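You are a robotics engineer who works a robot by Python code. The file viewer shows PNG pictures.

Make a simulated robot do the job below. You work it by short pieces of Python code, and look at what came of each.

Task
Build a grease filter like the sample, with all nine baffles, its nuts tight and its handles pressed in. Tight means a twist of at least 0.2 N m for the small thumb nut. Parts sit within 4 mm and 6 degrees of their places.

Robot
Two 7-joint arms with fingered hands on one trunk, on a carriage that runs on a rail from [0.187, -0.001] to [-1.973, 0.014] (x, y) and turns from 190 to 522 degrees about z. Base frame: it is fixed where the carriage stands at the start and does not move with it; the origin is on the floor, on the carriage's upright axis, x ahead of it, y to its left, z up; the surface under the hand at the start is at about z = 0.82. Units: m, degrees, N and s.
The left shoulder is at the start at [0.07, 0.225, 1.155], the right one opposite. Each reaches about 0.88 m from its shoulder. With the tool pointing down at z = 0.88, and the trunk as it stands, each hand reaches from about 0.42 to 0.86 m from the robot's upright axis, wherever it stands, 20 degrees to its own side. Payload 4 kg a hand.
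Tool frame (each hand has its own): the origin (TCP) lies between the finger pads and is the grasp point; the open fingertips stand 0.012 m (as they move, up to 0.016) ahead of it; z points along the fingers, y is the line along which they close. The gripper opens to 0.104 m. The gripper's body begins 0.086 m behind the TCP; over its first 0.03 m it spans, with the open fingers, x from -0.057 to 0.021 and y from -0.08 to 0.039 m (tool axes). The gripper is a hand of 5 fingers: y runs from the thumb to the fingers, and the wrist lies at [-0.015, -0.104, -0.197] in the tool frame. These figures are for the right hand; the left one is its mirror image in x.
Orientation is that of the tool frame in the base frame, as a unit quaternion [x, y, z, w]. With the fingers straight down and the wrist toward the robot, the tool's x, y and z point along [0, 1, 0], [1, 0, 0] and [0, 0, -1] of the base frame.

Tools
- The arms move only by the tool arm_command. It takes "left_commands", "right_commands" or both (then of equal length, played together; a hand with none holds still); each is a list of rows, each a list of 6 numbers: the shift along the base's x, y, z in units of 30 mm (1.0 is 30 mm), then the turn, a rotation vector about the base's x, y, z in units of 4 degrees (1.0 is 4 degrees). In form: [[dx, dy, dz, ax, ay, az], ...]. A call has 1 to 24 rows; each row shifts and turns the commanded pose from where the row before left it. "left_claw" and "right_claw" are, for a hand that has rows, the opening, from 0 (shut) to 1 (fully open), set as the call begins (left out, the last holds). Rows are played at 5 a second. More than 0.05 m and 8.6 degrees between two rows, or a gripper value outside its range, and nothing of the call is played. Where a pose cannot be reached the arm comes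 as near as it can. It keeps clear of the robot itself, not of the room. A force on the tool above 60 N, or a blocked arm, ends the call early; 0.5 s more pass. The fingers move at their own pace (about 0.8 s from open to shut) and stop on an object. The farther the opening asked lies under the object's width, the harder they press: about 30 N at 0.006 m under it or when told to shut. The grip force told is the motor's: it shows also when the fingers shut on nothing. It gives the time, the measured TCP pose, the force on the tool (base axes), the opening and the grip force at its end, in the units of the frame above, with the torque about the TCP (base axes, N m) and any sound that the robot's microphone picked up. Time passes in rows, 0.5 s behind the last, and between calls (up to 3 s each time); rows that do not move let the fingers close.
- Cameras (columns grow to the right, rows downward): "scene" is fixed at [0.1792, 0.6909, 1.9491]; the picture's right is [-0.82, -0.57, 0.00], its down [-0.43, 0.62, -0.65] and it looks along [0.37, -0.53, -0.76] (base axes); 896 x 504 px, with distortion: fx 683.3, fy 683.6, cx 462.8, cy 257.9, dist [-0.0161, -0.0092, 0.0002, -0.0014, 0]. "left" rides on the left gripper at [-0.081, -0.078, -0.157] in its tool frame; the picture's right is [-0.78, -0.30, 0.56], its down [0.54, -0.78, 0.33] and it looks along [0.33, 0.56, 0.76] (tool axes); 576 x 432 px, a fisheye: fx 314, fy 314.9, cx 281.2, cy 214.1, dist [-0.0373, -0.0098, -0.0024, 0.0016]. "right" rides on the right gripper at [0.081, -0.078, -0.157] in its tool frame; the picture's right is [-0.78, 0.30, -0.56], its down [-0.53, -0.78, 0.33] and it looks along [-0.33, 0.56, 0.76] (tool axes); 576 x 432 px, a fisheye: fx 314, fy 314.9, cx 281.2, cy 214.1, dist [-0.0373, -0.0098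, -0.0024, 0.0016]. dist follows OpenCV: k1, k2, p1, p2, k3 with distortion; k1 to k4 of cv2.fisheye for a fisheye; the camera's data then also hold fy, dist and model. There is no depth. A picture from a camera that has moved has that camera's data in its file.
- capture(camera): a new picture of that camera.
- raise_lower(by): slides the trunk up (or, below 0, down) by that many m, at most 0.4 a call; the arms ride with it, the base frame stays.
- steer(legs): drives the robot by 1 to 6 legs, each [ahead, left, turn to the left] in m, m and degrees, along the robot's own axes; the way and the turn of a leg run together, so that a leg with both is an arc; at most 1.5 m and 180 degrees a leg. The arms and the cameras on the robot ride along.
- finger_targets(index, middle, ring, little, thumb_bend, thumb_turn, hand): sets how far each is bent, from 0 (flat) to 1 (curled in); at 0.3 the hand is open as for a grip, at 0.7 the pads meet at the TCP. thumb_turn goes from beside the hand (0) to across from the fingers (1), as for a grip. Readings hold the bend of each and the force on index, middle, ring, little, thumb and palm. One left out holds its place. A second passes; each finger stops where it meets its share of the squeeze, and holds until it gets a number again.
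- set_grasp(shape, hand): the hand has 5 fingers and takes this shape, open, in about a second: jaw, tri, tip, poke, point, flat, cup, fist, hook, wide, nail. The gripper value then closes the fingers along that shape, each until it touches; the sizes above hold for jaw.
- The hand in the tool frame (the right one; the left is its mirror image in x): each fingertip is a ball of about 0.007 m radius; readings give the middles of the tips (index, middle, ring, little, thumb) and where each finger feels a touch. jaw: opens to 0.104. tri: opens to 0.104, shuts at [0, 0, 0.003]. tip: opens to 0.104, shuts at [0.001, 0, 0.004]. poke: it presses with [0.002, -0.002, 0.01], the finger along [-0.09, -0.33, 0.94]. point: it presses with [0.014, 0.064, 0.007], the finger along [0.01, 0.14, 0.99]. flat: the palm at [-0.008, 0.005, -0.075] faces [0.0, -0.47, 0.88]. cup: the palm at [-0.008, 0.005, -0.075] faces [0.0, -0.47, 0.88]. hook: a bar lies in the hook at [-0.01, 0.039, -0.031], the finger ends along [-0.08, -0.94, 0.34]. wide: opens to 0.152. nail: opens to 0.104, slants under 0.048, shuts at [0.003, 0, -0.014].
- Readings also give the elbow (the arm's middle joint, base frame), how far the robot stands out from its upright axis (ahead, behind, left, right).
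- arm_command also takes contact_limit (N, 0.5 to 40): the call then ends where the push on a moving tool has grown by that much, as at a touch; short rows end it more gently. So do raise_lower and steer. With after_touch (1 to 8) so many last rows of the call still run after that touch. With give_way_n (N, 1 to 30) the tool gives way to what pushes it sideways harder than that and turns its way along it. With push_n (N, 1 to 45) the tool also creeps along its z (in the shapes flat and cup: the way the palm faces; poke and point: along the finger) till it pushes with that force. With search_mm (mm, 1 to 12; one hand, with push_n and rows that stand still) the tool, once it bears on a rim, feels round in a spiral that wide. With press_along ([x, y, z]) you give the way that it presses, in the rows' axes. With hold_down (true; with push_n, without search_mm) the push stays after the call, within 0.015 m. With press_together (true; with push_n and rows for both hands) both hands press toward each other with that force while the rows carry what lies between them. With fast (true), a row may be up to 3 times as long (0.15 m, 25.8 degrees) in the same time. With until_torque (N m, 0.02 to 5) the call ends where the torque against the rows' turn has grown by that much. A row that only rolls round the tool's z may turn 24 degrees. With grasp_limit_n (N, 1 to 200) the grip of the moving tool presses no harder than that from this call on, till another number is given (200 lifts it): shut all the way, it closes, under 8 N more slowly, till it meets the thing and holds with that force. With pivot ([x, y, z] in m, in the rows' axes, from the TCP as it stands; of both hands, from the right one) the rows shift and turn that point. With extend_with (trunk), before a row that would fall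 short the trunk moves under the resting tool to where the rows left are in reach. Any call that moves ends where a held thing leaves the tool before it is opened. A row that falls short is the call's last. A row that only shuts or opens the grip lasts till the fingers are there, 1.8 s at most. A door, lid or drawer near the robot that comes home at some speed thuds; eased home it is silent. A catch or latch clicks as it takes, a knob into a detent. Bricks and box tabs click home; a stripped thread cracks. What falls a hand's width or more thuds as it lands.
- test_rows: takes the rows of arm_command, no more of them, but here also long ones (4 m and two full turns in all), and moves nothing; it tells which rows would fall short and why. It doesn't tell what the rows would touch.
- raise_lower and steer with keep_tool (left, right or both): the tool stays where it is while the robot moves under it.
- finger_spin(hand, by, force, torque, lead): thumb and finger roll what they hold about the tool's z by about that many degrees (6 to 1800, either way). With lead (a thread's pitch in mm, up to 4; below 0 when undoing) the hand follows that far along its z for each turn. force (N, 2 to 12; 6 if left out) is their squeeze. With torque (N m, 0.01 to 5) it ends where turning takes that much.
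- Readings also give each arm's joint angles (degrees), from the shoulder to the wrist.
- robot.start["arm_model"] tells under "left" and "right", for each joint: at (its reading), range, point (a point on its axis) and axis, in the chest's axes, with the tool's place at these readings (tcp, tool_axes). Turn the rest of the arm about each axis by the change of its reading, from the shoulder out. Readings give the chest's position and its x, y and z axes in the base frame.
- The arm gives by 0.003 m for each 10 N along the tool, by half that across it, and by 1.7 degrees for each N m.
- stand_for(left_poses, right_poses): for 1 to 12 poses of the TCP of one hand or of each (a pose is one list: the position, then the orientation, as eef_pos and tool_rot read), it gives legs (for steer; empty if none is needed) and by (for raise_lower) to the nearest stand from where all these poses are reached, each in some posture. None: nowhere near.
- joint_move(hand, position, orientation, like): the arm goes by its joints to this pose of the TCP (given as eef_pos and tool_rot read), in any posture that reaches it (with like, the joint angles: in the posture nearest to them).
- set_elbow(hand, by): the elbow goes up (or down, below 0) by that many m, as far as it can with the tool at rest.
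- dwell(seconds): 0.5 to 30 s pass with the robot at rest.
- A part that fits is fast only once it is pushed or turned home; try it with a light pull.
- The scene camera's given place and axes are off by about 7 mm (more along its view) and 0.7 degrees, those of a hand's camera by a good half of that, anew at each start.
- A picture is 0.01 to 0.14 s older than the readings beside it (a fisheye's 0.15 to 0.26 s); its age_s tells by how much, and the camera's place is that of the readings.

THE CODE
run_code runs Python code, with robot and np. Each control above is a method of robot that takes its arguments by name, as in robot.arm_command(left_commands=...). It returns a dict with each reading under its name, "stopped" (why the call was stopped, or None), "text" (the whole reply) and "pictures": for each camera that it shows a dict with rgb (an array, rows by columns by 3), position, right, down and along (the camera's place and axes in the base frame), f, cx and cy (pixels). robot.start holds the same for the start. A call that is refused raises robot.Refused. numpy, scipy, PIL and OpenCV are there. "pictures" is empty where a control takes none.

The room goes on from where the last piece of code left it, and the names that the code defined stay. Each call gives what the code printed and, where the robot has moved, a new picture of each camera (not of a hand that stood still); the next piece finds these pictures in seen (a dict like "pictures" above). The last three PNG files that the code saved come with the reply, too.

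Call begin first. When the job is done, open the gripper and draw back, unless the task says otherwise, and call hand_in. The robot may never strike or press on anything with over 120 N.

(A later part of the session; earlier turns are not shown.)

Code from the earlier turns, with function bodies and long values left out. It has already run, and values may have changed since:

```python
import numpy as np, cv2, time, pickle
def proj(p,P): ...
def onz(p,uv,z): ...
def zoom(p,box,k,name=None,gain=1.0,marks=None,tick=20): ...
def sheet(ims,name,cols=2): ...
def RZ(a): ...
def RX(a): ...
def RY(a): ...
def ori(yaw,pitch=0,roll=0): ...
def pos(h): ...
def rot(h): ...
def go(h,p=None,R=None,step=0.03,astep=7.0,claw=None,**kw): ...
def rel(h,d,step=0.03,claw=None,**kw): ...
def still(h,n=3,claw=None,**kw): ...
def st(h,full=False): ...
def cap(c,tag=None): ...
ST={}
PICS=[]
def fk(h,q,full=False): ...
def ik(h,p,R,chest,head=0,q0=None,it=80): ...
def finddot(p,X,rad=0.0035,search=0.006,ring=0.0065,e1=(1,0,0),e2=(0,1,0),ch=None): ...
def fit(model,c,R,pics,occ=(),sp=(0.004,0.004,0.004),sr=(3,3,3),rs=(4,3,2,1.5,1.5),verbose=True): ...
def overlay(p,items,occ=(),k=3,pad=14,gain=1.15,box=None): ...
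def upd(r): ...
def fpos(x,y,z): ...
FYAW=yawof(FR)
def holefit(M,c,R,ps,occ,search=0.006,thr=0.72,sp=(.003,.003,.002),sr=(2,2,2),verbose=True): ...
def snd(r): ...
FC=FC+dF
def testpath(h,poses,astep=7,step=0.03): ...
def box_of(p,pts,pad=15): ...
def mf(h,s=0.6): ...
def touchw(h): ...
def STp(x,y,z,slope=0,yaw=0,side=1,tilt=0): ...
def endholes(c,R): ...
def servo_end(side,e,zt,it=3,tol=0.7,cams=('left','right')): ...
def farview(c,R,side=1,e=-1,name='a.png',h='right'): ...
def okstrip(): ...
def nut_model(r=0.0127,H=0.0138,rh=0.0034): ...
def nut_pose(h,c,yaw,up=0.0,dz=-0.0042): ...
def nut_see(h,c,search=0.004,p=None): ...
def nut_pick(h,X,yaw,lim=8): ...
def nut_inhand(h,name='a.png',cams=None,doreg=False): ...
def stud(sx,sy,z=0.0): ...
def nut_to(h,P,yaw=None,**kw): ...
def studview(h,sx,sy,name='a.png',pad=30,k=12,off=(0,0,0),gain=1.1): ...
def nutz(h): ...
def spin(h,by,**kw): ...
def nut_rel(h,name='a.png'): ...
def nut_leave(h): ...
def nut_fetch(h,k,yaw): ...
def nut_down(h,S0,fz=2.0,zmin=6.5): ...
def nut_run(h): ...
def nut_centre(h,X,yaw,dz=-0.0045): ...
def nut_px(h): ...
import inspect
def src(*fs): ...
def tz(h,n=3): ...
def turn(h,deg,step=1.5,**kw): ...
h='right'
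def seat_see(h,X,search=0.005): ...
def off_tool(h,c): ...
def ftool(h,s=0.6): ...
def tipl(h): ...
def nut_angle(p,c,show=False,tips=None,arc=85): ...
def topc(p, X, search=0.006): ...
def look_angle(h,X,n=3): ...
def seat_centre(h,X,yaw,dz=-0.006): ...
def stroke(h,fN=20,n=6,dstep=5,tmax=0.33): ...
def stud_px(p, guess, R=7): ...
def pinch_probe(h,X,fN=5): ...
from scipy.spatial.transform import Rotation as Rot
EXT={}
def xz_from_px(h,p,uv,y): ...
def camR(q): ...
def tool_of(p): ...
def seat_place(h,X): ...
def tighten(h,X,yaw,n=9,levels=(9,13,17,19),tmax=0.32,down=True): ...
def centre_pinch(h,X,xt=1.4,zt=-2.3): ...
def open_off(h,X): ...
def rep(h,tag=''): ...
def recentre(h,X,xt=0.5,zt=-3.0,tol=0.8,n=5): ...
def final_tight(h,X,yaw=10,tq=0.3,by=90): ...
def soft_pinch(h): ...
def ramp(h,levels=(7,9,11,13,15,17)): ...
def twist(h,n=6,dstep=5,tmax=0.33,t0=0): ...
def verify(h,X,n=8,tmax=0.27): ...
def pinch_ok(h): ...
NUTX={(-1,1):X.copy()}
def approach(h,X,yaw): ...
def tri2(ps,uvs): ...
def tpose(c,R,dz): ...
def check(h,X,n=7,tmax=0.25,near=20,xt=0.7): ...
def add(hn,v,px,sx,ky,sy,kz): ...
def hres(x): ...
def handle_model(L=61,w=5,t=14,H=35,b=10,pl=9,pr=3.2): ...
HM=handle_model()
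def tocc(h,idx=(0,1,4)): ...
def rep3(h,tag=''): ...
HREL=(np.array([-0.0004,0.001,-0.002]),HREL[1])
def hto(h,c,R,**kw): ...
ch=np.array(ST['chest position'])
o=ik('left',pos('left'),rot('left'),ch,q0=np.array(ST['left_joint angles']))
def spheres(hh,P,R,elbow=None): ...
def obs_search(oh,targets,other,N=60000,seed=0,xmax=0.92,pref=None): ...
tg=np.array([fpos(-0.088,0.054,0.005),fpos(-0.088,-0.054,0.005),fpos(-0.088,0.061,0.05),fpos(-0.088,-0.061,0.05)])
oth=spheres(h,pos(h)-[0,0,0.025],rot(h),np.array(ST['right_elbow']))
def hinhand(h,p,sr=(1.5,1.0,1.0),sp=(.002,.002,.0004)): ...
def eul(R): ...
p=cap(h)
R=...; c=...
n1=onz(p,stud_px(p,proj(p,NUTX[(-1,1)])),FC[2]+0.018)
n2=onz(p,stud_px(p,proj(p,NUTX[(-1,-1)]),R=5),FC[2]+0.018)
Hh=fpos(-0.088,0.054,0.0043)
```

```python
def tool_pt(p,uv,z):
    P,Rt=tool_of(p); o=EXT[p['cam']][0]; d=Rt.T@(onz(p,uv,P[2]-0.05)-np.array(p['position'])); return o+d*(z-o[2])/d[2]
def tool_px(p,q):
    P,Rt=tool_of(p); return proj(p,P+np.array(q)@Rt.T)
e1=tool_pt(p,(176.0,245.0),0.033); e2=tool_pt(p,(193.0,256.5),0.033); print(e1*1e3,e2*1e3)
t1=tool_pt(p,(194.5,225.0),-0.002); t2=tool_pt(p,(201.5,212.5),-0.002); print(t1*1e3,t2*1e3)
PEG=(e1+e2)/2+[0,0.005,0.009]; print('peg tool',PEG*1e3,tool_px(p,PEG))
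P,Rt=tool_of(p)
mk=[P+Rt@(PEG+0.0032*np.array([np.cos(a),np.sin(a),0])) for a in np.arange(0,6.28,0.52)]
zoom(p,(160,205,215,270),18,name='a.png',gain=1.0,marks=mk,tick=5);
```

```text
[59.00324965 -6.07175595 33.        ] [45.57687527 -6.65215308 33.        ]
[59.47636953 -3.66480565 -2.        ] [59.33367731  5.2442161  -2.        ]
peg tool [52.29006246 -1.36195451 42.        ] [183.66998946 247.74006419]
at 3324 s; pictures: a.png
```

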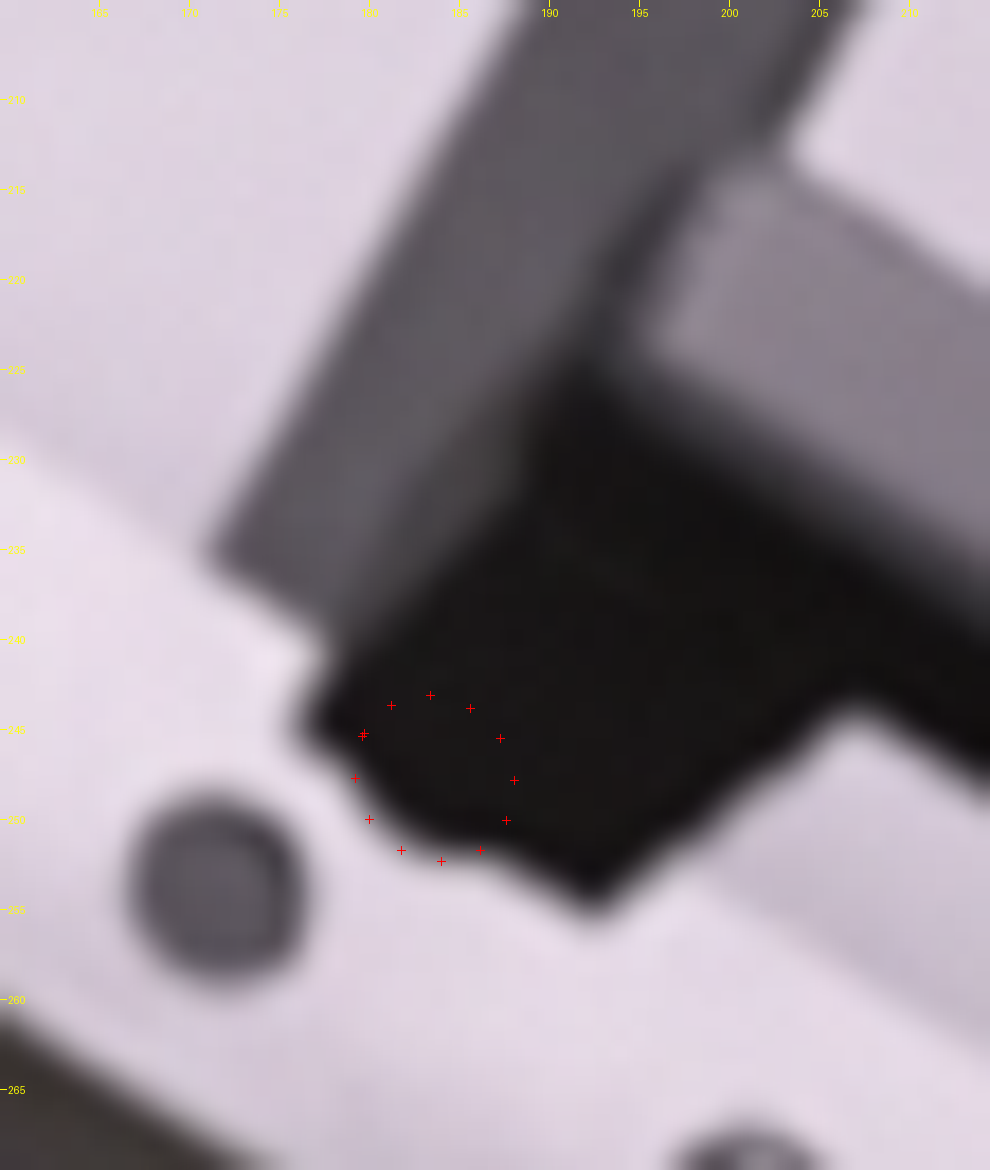

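```python
def hole_see(p,sx,sy,guess=None):
    z=FC[2]+0.0043; H0=fpos(sx*0.088,sy*0.054,0.0043) if guess is None else guess
    uv,s,_=finddot(p,H0,rad=0.0039,search=0.003,ring=0.0062); return (onz(p,uv,z) if uv is not None else None),s
def pins_mid(p,sx,sy):
    z=FC[2]+0.0043; out=[]
    for yy in (0.027,0.081):
        uv,s,_=finddot(p,fpos(sx*0.088,sy*yy,0.0043),rad=0.0037,search=0.003,ring=0.006); out.append(onz(p,uv,z))
    return np.mean(out,0)
Hs,s=hole_see(p,-1,1); PM=Hs-pins_mid(p,-1,1); print(Hs,s,'hole - pins mid',PM*1e3)
Rh=RX(-1.2)@RY(-2.5)@ori(-0.1,0)
def peg_to(h,Q,Rh,**kw): return go(h,Q-Rh@PEG,Rh,**kw)
r=peg_to(h,Hs+[0,0,0.012],Rh,step=0.004,astep=1); still(h,2)
def peg_err(h,sx,sy,name='a.png',box=(160,215,215,270)):
    p=cap(h); P,Rt=tool_of(p); Q=P+Rt@PEG; Hm=pins_mid(p,sx,sy)+PM
    print('peg-hole',np.round((Q-Hm)*1e3,1),'hole',np.round(Hm*1e3,1),'tool',np.round(P*1e3,1))
    if name:
        mk=[P+Rt@(PEG+0.0032*np.array([np.cos(a),np.sin(a),0])) for a in np.arange(0,6.28,0.52)]+[Hm]
        zoom(p,box_of(p,[Q],pad=30),15,name=name,gain=1.0,marks=mk,tick=5)
    return Q-Hm,p
e,p=peg_err(h,-1,1)
r=rel(h,[-e[0],-e[1],0.004-e[2]],step=0.002,contact_limit=2); still(h,2)
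e,p=peg_err(h,-1,1); rep3(h)
```

```text
[ 0.56644816 -0.06261768  0.85456561] 0.979317307472229 hole - pins mid [ 0.10002243 -0.19957965  0.        ]
peg-hole [-1.6 -1.1 10.5] hole [566.4 -64.1 854.6] tool [ 564.1 -116.6  908.2]
peg-hole [ 0.  -0.8  4.2] hole [567.8 -61.6 854.6] tool [ 567.1 -113.8  901.9]
 w 0.0115 tips [ 7.5 11.9  3.3] [-9.1 11.9  2.3] [-0.1 -9.4  1.7] ff 5.2 4.3 9.5 F [ 0.2 -0.  -0.3] T [0.0, 0.0, 0.02]
at 3328 s; pictures: scene, right, a.png
```

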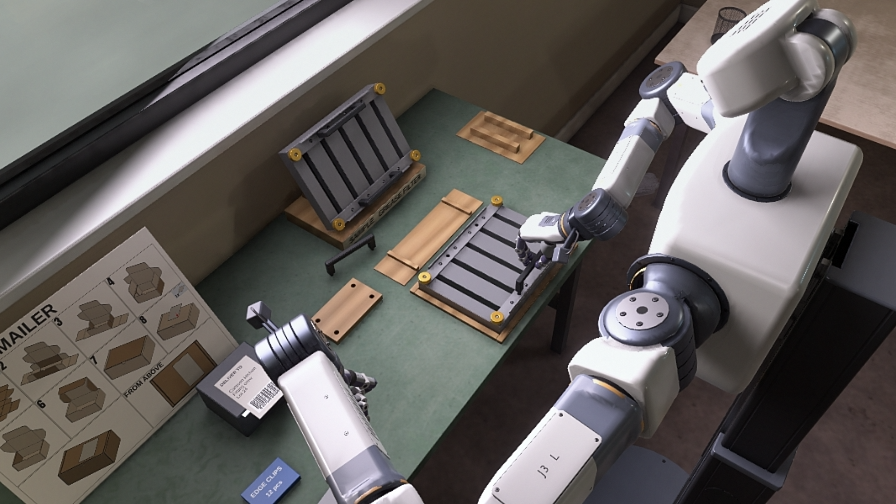

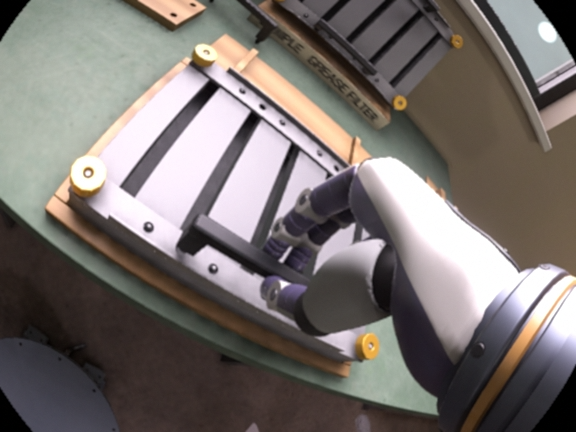

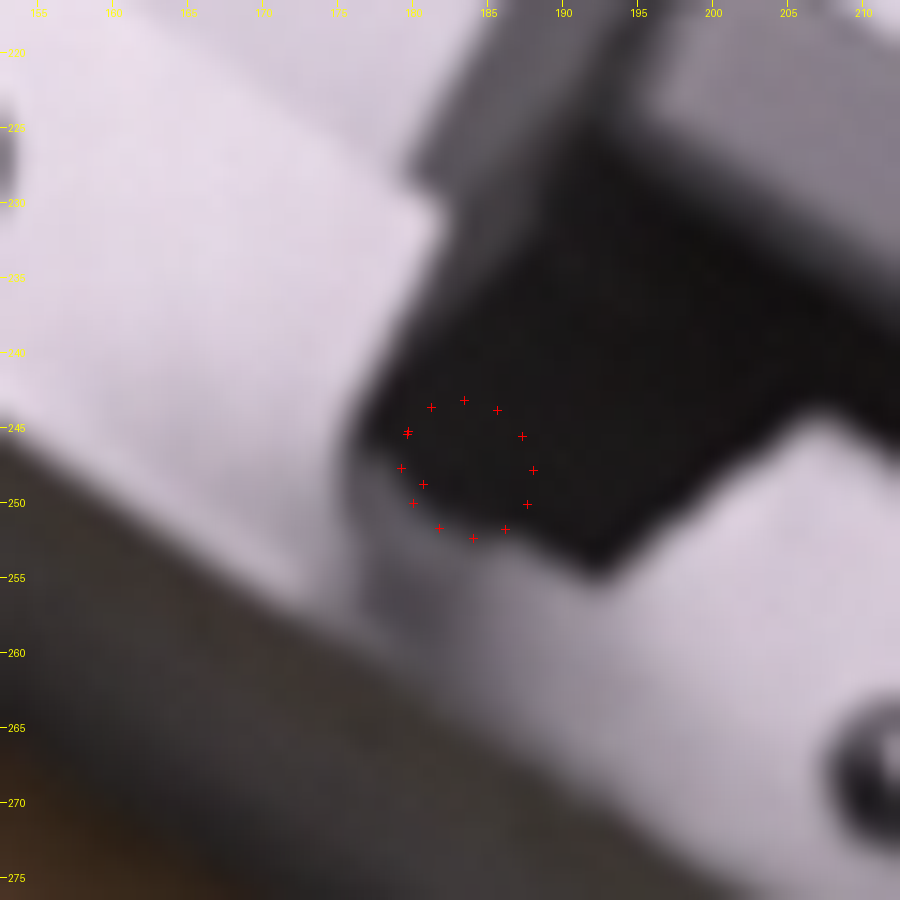

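```python
def fstep(h,d,sx=-1,sy=1):
    r=rel(h,np.array(d)*1e-3,step=0.0005); f=mf(h,0.6); t=ST[h+'_wrist_torque']; sd=snd(r)
    e,p=peg_err(h,sx,sy,name=None); print('    F',np.round(f,1),'T',t,sd or '',r['stopped'] or ''); return e,f,p
e,f,p=fstep(h,[0,0.8,-2.0])
for i in range(12):
    d=np.clip(-e[:2]*1e3*0.5,-0.5,0.5) if e[2]>0 else np.zeros(2)
    e,f,p=fstep(h,[d[0],d[1],-1.0])
    if f[2]>2.0: break
e,p=peg_err(h,-1,1); rep3(h)
```

```text
peg-hole [-0.6  1.2  1.9] hole [568.3 -62.3 854.6] tool [ 567.1 -112.6  899.5]
    F [ 0.2 -0.2 -0.6] T [0.03, 0.0, 0.04]  
peg-hole [0.2 0.2 1.6] hole [566.  -61.4 854.6] tool [ 565.5 -112.5  899.3]
    F [ 0.1  0.  -0.1] T [-0.03, 0.03, -0.01]  
peg-hole [-0.1  0.3  1.1] hole [567.  -62.7 854.6] tool [ 566.2 -113.7  898.8]
    F [ 0.2 -0.2 -0.6] T [0.02, 0.01, 0.0]  
peg-hole [ 0.3  0.1 -0.8] hole [567.5 -62.4 854.6] tool [ 567.2 -113.7  896.9]
    F [-0.2 -0.1 -0. ] T [0.01, -0.02, -0.01]  
peg-hole [ 0.2  0.  -0.9] hole [567.5 -62.3 854.6] tool [ 567.2 -113.7  896.8]
    F [-0.2  0.  -0.5] T [0.01, 0.01, 0.0]  
peg-hole [ 0.3 -0.  -2.2] hole [567.  -62.7 854.6] tool [ 566.7 -114.1  895.5]
    F [ 0.5  0.2 -0.2] T [-0.01, -0.04, 0.04]  
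peg-hole [-0.3 -0.1 -3.9] hole [566.2 -61.5 854.6] tool [ 565.3 -112.9  893.7]
    F [ 0.9 -0.2  0.2] T [0.01, -0.03, 0.0]  
peg-hole [-0.4  0.1 -4.5] hole [568.5 -60.8 854.6] tool [ 567.5 -112.   893.3]
    F [ 0.8 -0.6  0.3] T [-0.01, -0.05, 0.02]  
peg-hole [-0.1 -0.  -5.6] hole [568.3 -61.3 854.6] tool [ 567.3 -112.7  892.2]
    F [ 0.7 -0.3  0.6] T [-0.03, -0.03, -0.03]  
peg-hole [-0.  -0.3 -6.7] hole [566.7 -61.6 854.6] tool [ 566.  -113.2  891. ]
    F [ 0.2 -0.6 -0. ] T [0.02, -0.04, 0.01]  
peg-hole [-0.2 -0.4 -7.1] hole [566.6 -62.  854.6] tool [ 565.6 -113.8  890.7]
    F [ 0.2 -0.8  0. ] T [0.0, 0.01, 0.01]  
peg-hole [ 0.8 -0.5 -8.2] hole [567.7 -61.4 854.6] tool [ 567.9 -113.3  889.5]
    F [-0.2 -2.   1.3] T [-0.04, 0.01, 0.0]  
peg-hole [ 0.8 -0.5 -9.4] hole [567.5 -62.7 854.6] tool [ 567.5 -114.6  888.3]
    F [ 0.3 -2.4  2.4] T [0.0, -0.06, -0.01]  
peg-hole [ 0.8 -0.5 -9.4] hole [567.5 -62.7 854.6] tool [ 567.5 -114.6  888.3]
 w 0.0086 tips [7.7 9.2 2.6] [-8.8  8.5  2.5] [-0.6 -7.3  1.3] ff 5.2 3.7 8.7 F [ 0.3 -2.5  1.9] T [0.0, -0.02, -0.01]
at 3346 s; pictures: scene, right, a.png
```

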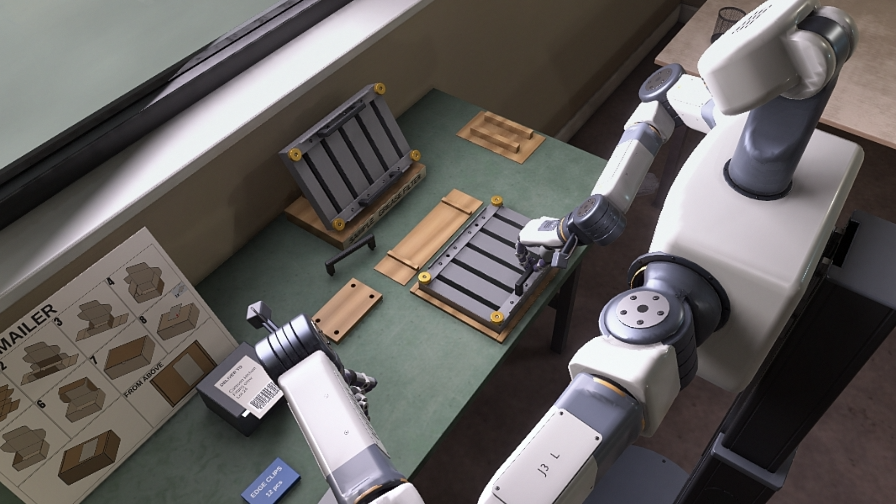

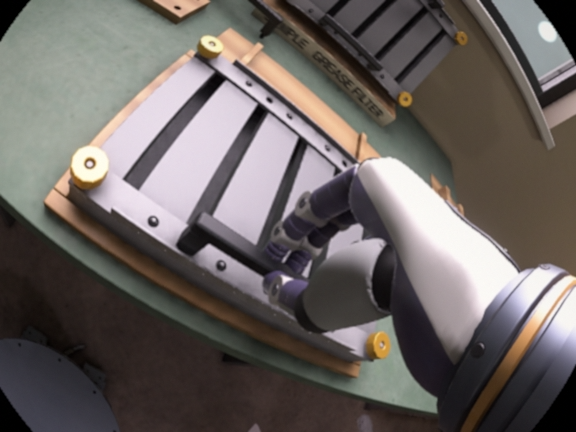

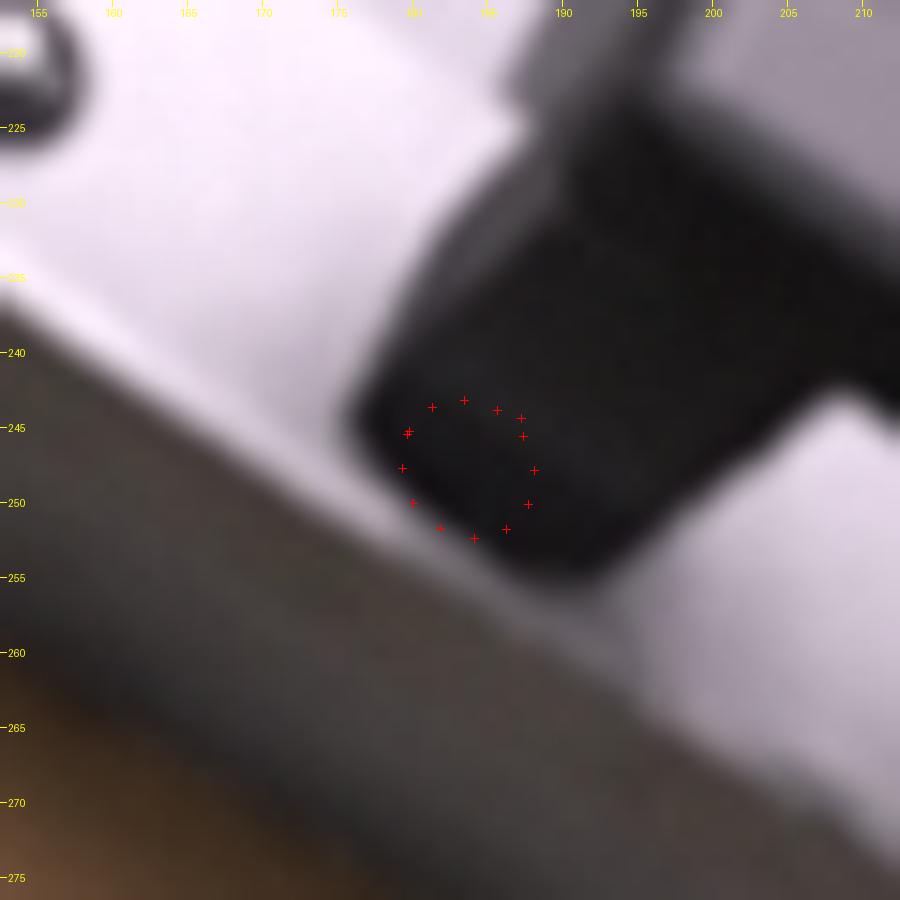

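```python
PL=np.array([0.66,0.04,0.925]); RL=ori(75,-62)
print(testpath('left',[(np.array([0.66,0.20,0.99]),RL),(PL,RL)])[:200]); C,Rr=spheres('left',PL,RL); Co,Ro=spheres(h,pos(h),rot(h),np.array(ST['right_elbow'])); print((np.linalg.norm(C[:,None]-Co[None],axis=2)-Rr[:,None]-Ro[None]).min(),(C[:,2]-Rr).min(),C[5])
go('left',np.array([0.66,0.20,0.99]),RL,step=0.025); r=go('left',PL,RL,step=0.012,contact_limit=3); still('left',2)
pl=cap('left'); cH=fpos(-0.088,0,0.0393); 
sheet([overlay(pl,[(HM,cH,RZ(FYAW))],k=9,pad=25,gain=1.4)],'a.png',1); rep3(h)
```

```text
every row is in reach
left fingertips at the last pose, as now bent (base frame): [[0.661, 0.038, 0.918], [0.663, 0.086, 0.953], [0.648, 0.095, 0.958], [0.639, 0.102, 0.961], [0.657, 0.036, 0.926]]
0.12880126764986333 0.8990588401749999 [0.76753834 0.11678749 1.06757695]
 w 0.0061 tips [8.3 8.7 2.7] [-8.8  8.5  2.5] [-0.5 -7.2  2.4] ff 3.9 3.6 9.6 F [-2.5 -2.9  2.8] T [0.04, 0.0, -0.04]
at 3356 s; pictures: scene, left, a.png
```

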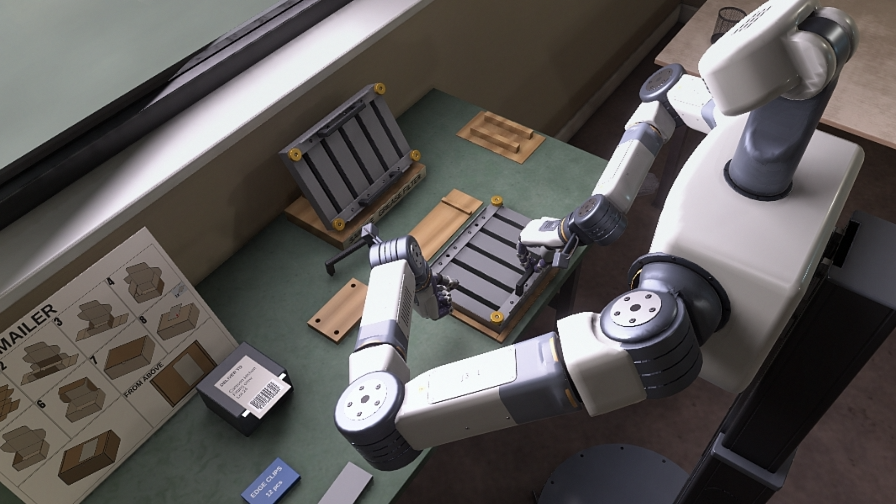

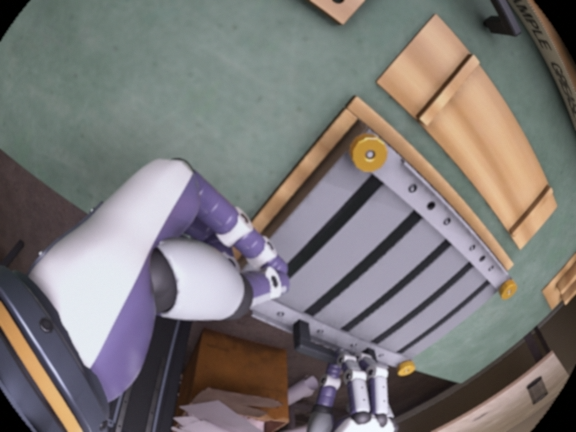

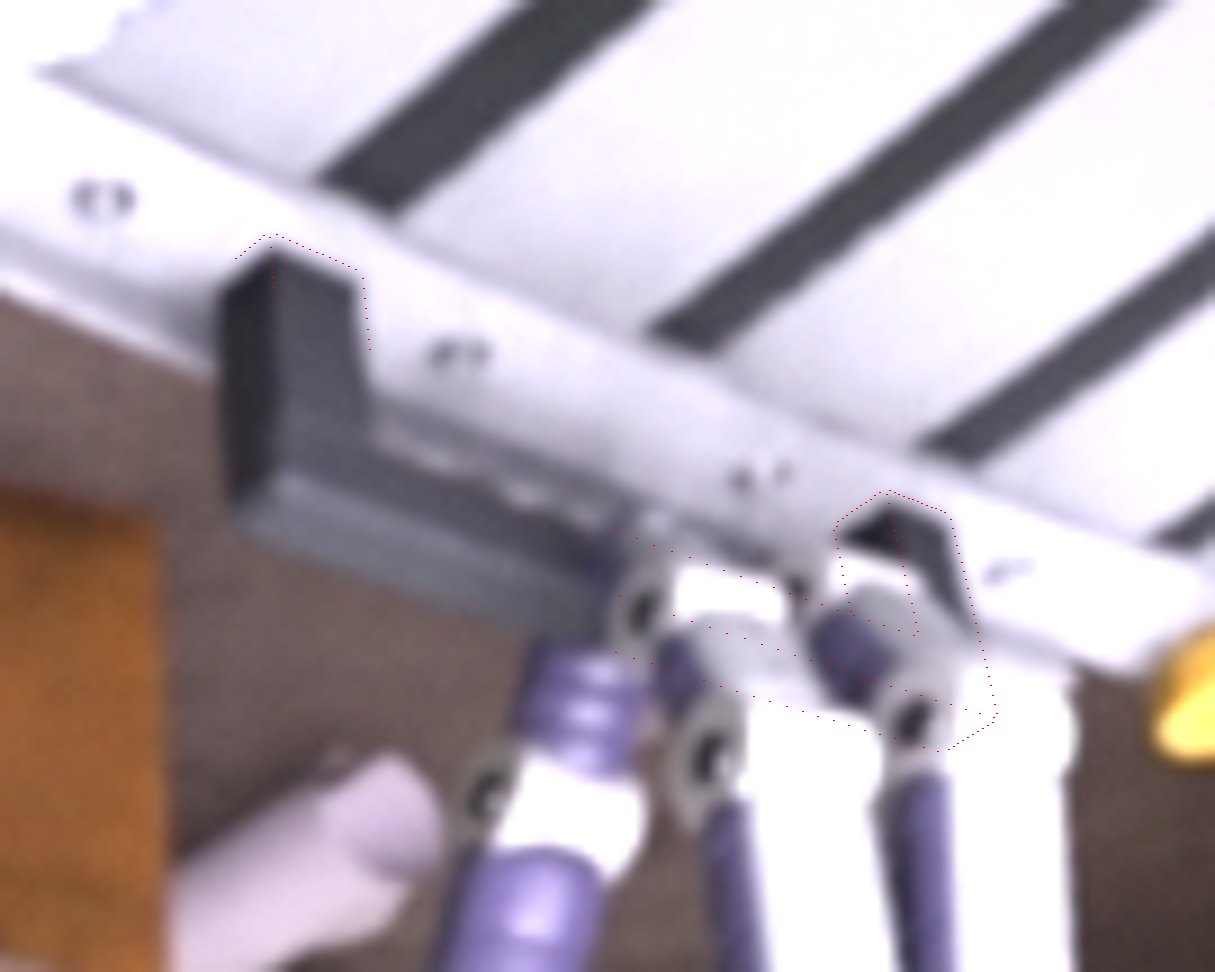

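```python
still(h,5,claw=0.028/0.104,grasp_limit_n=8); rep3(h)
r=rel(h,[0,0,0.02],step=0.003,contact_limit=2); r=rel(h,[0,0,0.03],step=0.01); still(h,2)
pl=cap('left'); pr=cap(h)
c,R=fit(HM,cH,RZ(FYAW),[pl],sp=(.002,.002,.002),sr=(2,2,2)); print(np.round(RZ(FYAW).T@(c-FC)*1e3,1))
sheet([overlay(pl,[(HM,c,R)],k=9,pad=18,gain=1.3),overlay(pr,[(HM,cH,RZ(FYAW))],k=6,pad=18,gain=1.1)],'a.png',1)
```

```text
w 0.0277 tips [ 8.6 20.6  4.1] [-8.1 20.9  3.8] [  0.  -23.3   3.8] ff 0.1 0.0 0.1 F [ 0.2 -0.3  0.3] T [-0.02, 0.0, 0.03]
  fit c [ 0.5669 -0.1162  0.8897] ypr [-0.4   1.04 -0.09] n 176 inl 0.57 sd [1.18 1.14 1.11] [0.61 1.14 0.5 ]
[-88.   -0.6  39.4]
at 3363 s; pictures: scene, right, a.png
```

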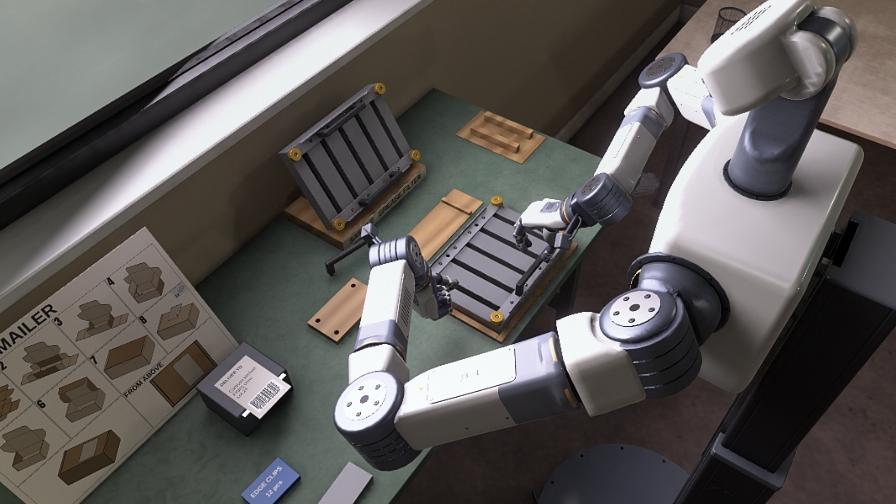

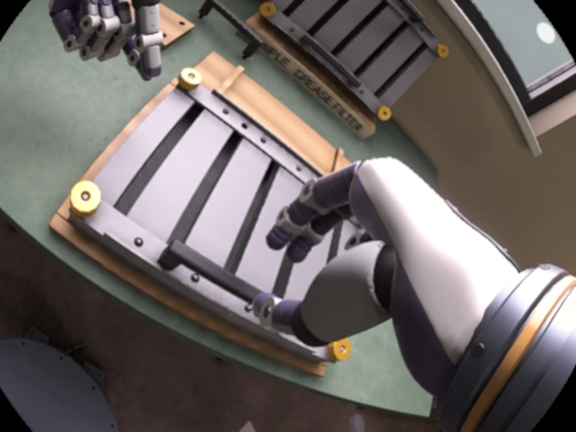

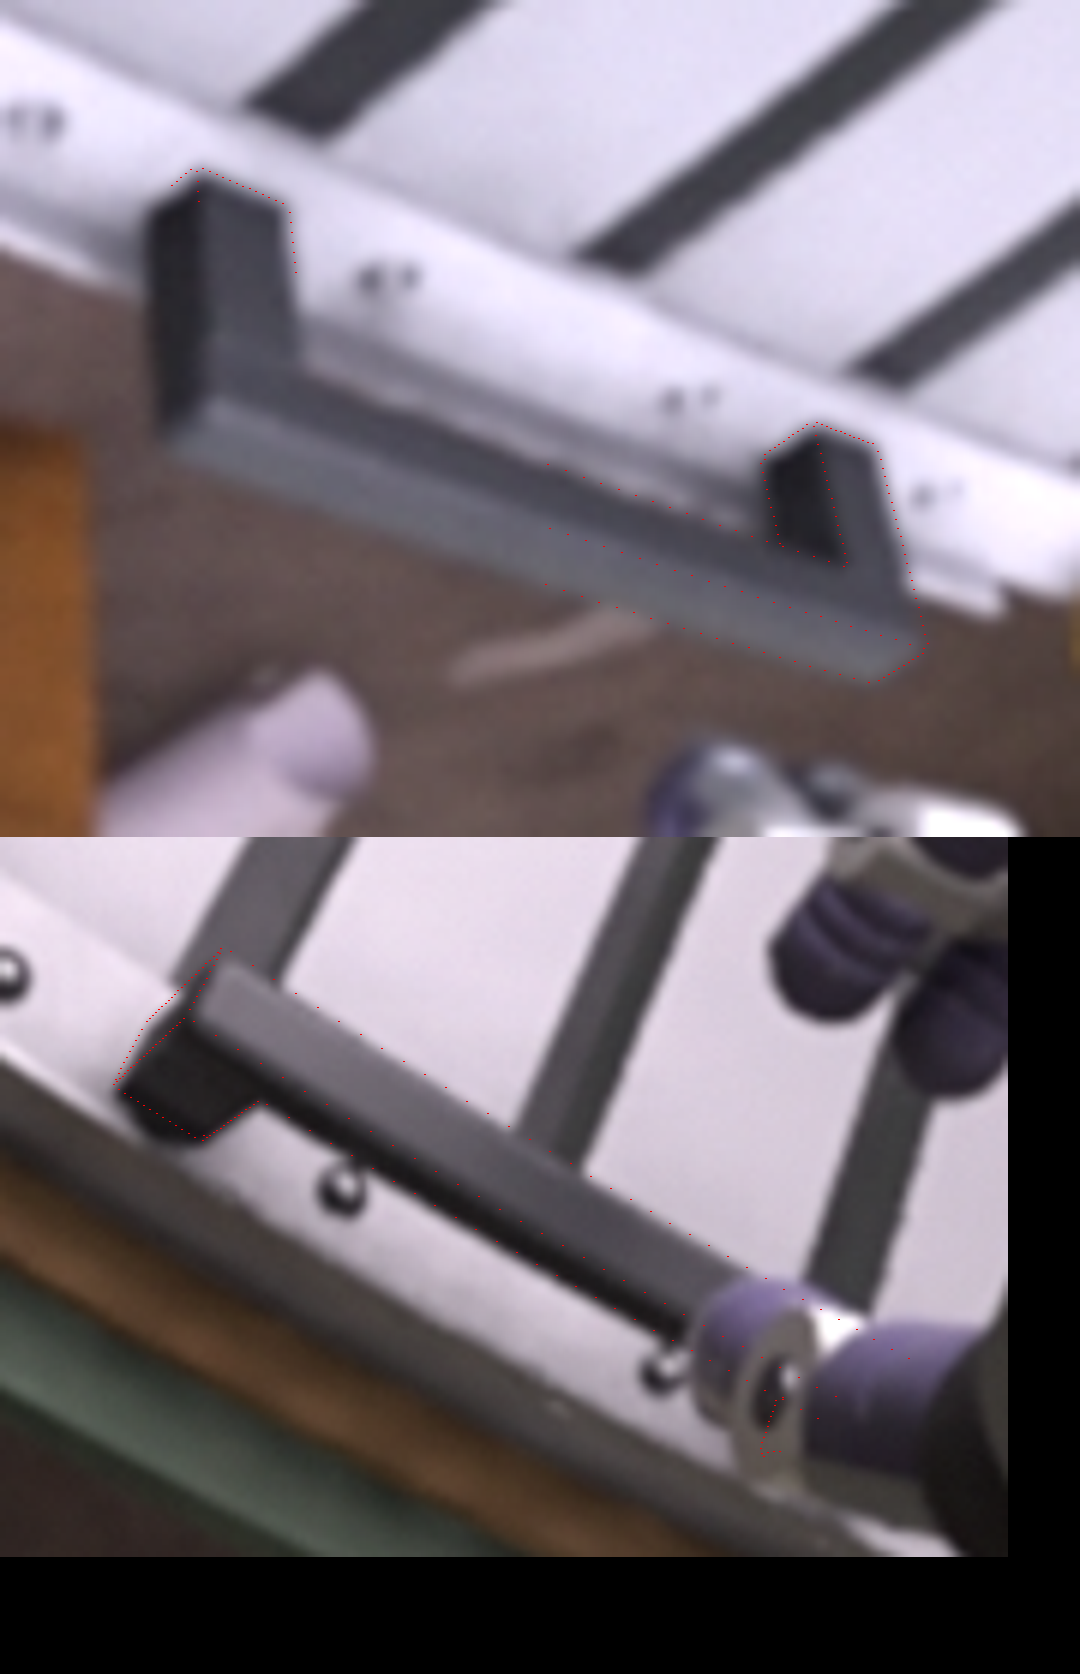

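```python
rel(h,[0,0,0.02],step=0.01)
upd(robot.set_grasp(shape='poke',hand=h)); st(h,True)
def upright(R0,v):
    a=R0@np.array(v)/np.linalg.norm(v); b=np.array([0,0,-1.]); ax=np.cross(a,b); return Rot.from_rotvec(ax/np.linalg.norm(ax)*np.arccos(a@b)).as_matrix()@R0
RP=upright(ori(55,0),(-0.09,-0.33,0.94))
TIP=np.array(ST[h+'_fingertips'][0]); print(TIP)
cH1=fpos(-0.088,-0.0003,0.0393)
def over(c,dy,up): return c+RZ(FYAW)@np.array([0,dy,0])+[0,0,0.007+up]
print(testpath(h,[(over(cH1,0.05,0.03)-RP@TIP,RP),(over(cH1,0.05,-0.01)-RP@TIP,RP),(over(cH1,-0.05,-0.01)-RP@TIP,RP)])[:300])
C,Rr=spheres('left',pos('left'),rot('left')); Co,Ro=spheres(h,over(cH1,0.05,0.0)-RP@TIP,RP); print((np.linalg.norm(C[:,None]-Co[None],axis=2)-Rr[:,None]-Ro[None]).min(),(Co[:,2]-Ro).round(3))
r=go(h,over(cH1,0.05,0.03)-RP@TIP,RP,step=0.012,astep=5); r=go(h,over(cH1,0.05,0.006)-RP@TIP,RP,step=0.005,contact_limit=2); still(h,2); st(h,True)
pr=cap(h); pl=cap('left'); P,Rt=tool_of(pr); tipw=P+Rt@np.array(ST[h+'_fingertips'][0])
c,R=fit(HM,cH1,RZ(FYAW),[pr],occ=tocc(h,(0,)),sp=(.002,.002,.0005),sr=(1,1,1)); print('tip - handle',np.round((tipw-c)*1e3,1))
sheet([zoom(pr,box_of(pr,[tipw],pad=50),8,gain=1.2,marks=[tipw,over(cH1,0.05,-0.007)]),zoom(pl,box_of(pl,[tipw],pad=40),10,gain=1.2,marks=[tipw,over(cH1,0.05,-0.007)])],'a.png',2)
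```

```text
right pos [ 0.5655 -0.113   0.9583] ypr [-0.1  2.4 -1.2] F [0.0, -0.4, 0.5] T [-0.01, 0.0, 0.0] w 0.0002 gf 0.0 ff [0.0, 0.0, 0.1, 0.0, 0.1, 0.0]
   j [61.1, 42.8, -98.0, 138.4, 16.3, -94.6, 96.6] elbow [0.4828, -0.4432, 1.172] chest [0.1802, -0.0014, 1.3016] 
   tips [[0.0006, 0.0043, 0.0053], [-0.0088, -0.0031, -0.0408], [-0.0253, -0.0059, -0.0506], [-0.039, -0.0094, -0.0571], [0.0127, -0.0006, -0.037]] [0.67, 0.89, 0.92, 0.93, 1.0, 0.92]
[0.0006 0.0043 0.0053]
every row is in reach
right fingertips at the last pose, as now bent (base frame): [[0.567, -0.165, 0.887], [0.565, -0.193, 0.926], [0.575, -0.207, 0.933], [0.585, -0.219, 0.937], [0.55, -0.177, 0.926]]
0.09276658021209529 [0.878 0.902 0.936 0.975 0.995 1.001 1.018]
right pos [ 0.5648 -0.0701  0.9043] ypr [54.  19.3  5.5] F [-0.8, -0.1, 0.2] T [0.0, 0.02, 0.0] w 0.0002 gf 0.0 ff [0.1, 0.0, 0.0, 0.0, 0.1, 0.0]
   j [59.9, 57.1, -107.8, 123.4, -6.2, -19.1, 71.0] elbow [0.4252, -0.502, 1.196] chest [0.1796, -0.0017, 1.3017] 
   tips [[0.002, -0.0007, 0.0035], [-0.0087, -0.0025, -0.047], [-0.0244, -0.007, -0.0553], [-0.037, -0.0088, -0.0618], [0.0063, -0.0029, -0.0408]] [0.71, 0.93, 0.95, 0.96, 1.0, 1.0]
  fit c [ 0.5663 -0.1161  0.8899] ypr [-0.44 -0.4   0.26] n 165 inl 0.61 sd [0.41 0.52 0.4 ] [0.64 0.76 0.56]
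tip - handle [-3.  45.8 10.4]
at 3370 s; pictures: scene, right, a.png
```

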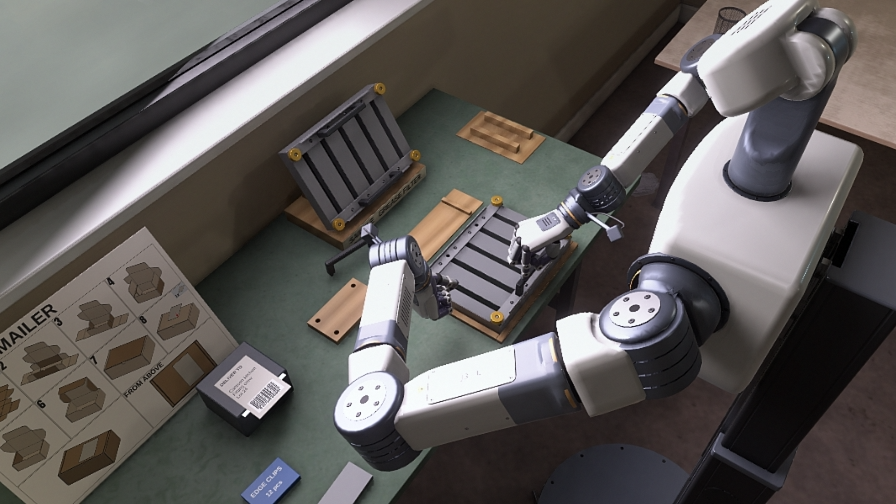

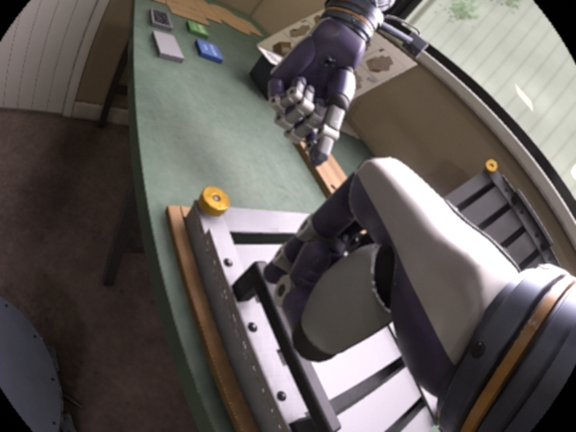

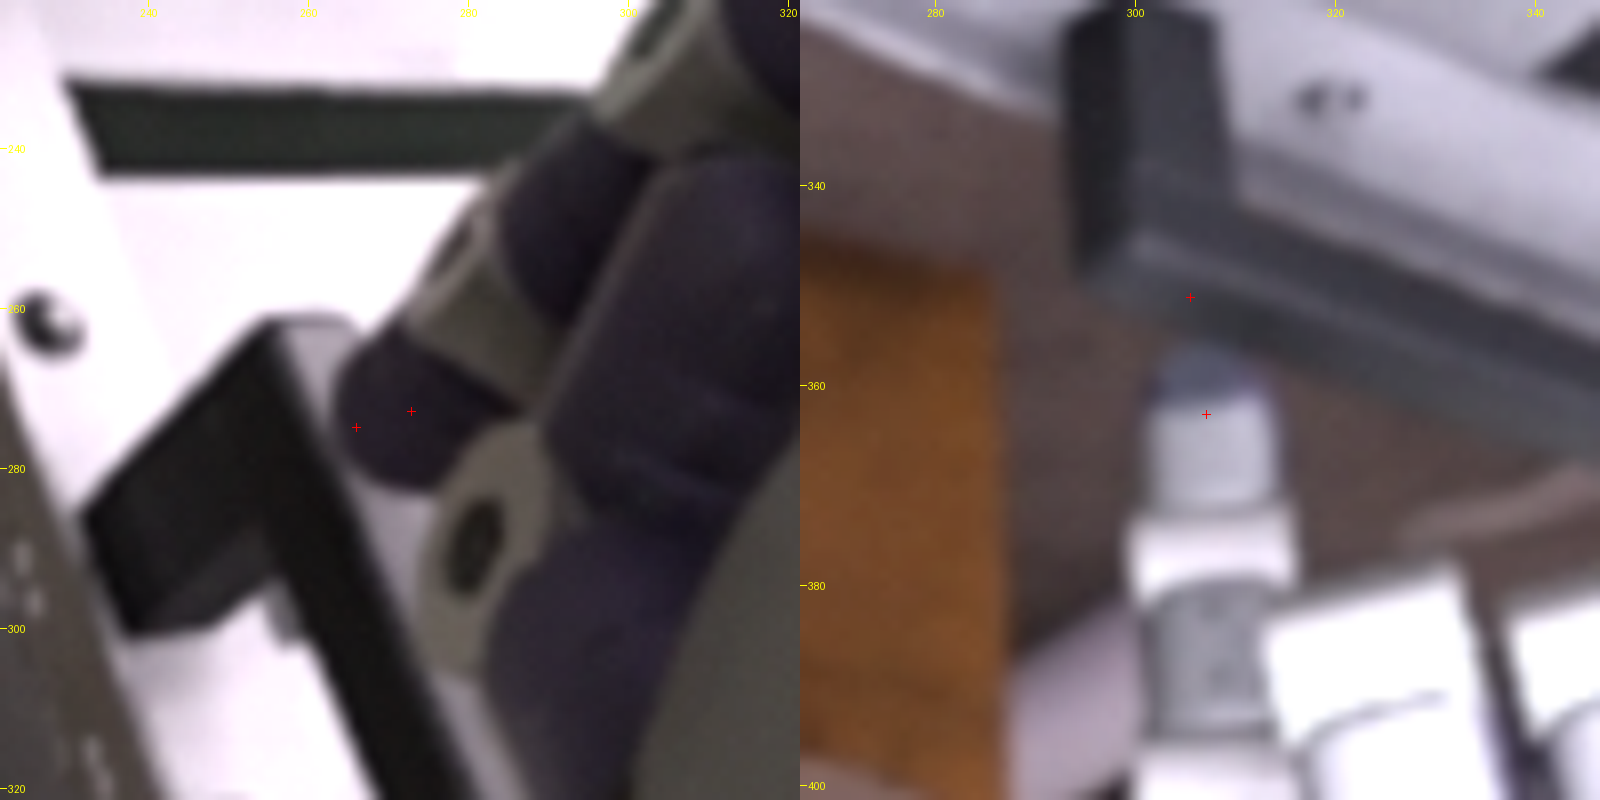

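```python
TIP=np.array([0.0018,-0.001,0.0035])
def tip_rel(h,c0):
    pr=cap(h); P,Rt=tool_of(pr); tipw=P+Rt@TIP
    c,R=fit(HM,c0,RZ(FYAW),[pr],occ=tocc(h,(0,)),sp=(.002,.002,.0003),sr=(0.5,0.5,0.5),verbose=False); d=RZ(FYAW).T@(tipw-c); print('  tip - handle',np.round(d*1e3,1)); return d
def aim(h,c0,dy):
    for i in range(4):
        d=tip_rel(h,c0); e=np.array([0,dy,0.0105])-d
        if abs(e[0])<0.0007 and abs(e[1])<0.002: break
        rel(h,e*[0.75,0.75,0.3],step=0.0015,contact_limit=2); still(h,2)
def press(h,levels=(10,18,26)):
    r=rel(h,[0,0,-0.008],step=0.001,contact_limit=2.5); z0=tool_of(cap(h))[0]; print('  touch',np.round(z0*1e3,1),np.round(mf(h,0.5),1))
    for fN in levels:
        r=still(h,10,push_n=fN,press_along=[0,0,-1],hold_down=True); P=tool_of(cap(h))[0]
        print('  push',fN,'moved',np.round((P-z0)*1e3,1),'F',ST[h+'_mean force'],'tip',np.round(np.array(ST[h+'_fingertips'][0])*1e3,1),'ff',ST[h+'_finger forces'],snd(r),r['stopped'])
        if r['stopped'] or np.hypot(*(P-z0)[:2])>0.005: break
    return r
aim(h,cH1,0.051)
r=press(h,(10,18)); pl=cap('left'); pr=cap(h)
sheet([zoom(pr,box_of(pr,[pos(h)],pad=60),7,gain=1.3),zoom(pl,box_of(pl,[pos(h)],pad=42),10,gain=1.2)],'a.png',2)
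```

```text
tip - handle [-3.5 45.3 10.5]
  tip - handle [-0.9 49.4 12.2]
  tip - handle [ 0.1 50.  11. ]
  STOP: stopped in row 8 (right hand): the force on the tool changed by as much as was asked; the commanded pose now lies on the row's line, as far along as the tool got
  touch [568.9 -68.6 899.6] [-0.   0.   0.3]
  push 10 moved [-0.1  1.9 -0.7] F [-0.48, -2.31, 9.53] tip [2.7 1.3 2.8] ff [10.1, 0.0, 0.0, 0.1, 0.0, 0.0] None None
  push 18 moved [-0.9  1.6 -0.1] F [-0.69, -3.75, 17.55] tip [2.7 1.3 2.8] ff [18.4, 0.0, 0.0, 0.1, 0.0, 0.0] None None
at 3380 s; pictures: scene, right, a.png
```

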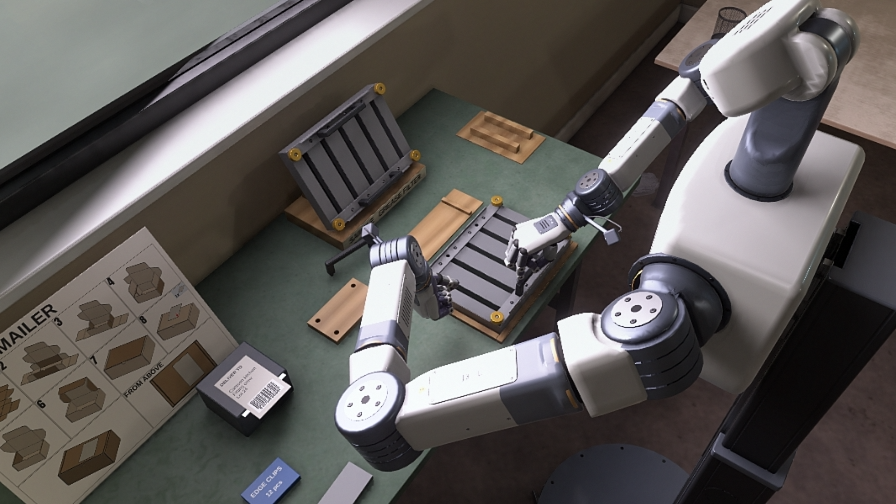

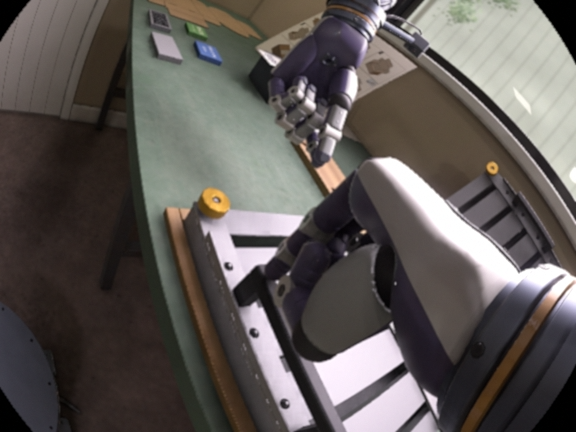

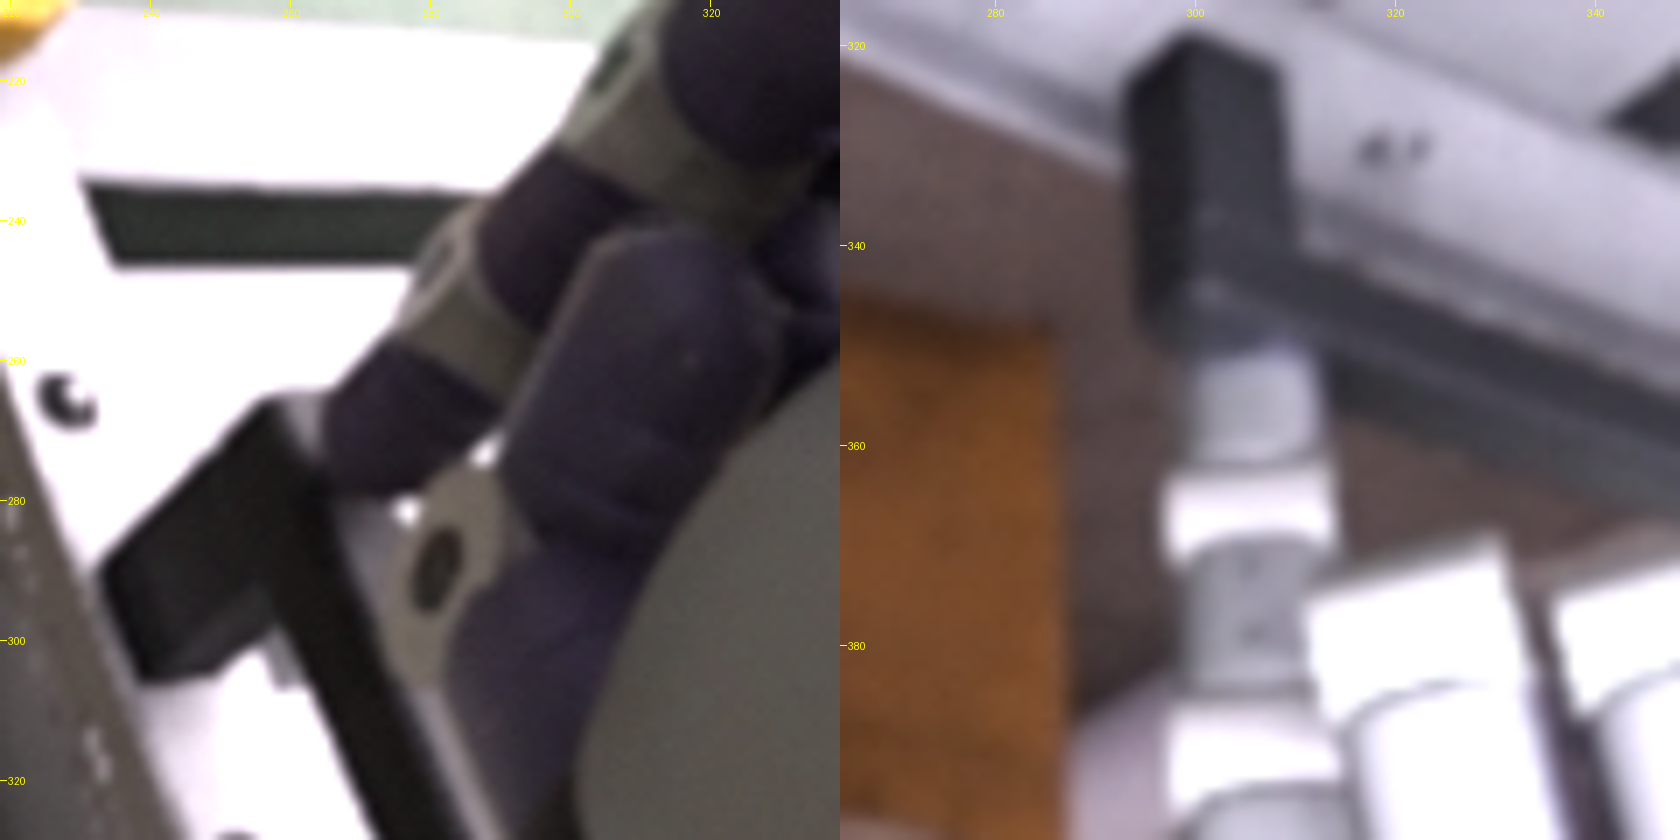

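```python
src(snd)
def extra(r): return [l for l in r['text'].split('\n') if l.strip() and not l.startswith(('left_','right_e','right_t','right_w','right_g','right_f','right_sh','right_b','right_j','right_m','time','trunk','robot x','stands','chest'))]
z0=tool_of(cap(h))[0]
for fN in (25,31):
    r=still(h,10,push_n=fN,press_along=[0,0,-1],hold_down=True); P=tool_of(cap(h))[0]
    print('  push',fN,'moved',np.round((P-z0)*1e3,1),'F',ST[h+'_mean force'],'tip',np.round(np.array(ST[h+'_fingertips'][0])*1e3,1),extra(r))
    if np.hypot(*(P-z0)[:2])>0.004: break
pl=cap('left'); pr=cap(h)
sheet([zoom(pr,box_of(pr,[pos(h)],pad=60),7,gain=1.3),zoom(pl,box_of(pl,[pos(h)],pad=42),10,gain=1.2)],'a.png',2)
r=rel(h,[0,0,0.02],step=0.003); st(h); print(extra(r))
```

```text
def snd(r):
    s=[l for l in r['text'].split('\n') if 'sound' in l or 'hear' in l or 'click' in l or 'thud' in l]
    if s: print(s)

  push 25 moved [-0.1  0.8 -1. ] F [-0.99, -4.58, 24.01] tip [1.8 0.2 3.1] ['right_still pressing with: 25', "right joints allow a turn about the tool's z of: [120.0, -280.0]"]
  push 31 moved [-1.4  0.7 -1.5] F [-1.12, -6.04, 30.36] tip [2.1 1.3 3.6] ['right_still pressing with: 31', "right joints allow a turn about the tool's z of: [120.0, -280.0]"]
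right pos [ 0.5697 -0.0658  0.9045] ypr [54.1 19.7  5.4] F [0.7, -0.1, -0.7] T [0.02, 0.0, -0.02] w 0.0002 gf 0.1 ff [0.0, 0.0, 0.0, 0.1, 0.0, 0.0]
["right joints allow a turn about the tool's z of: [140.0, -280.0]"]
at 3386 s; pictures: scene, right, a.png
```

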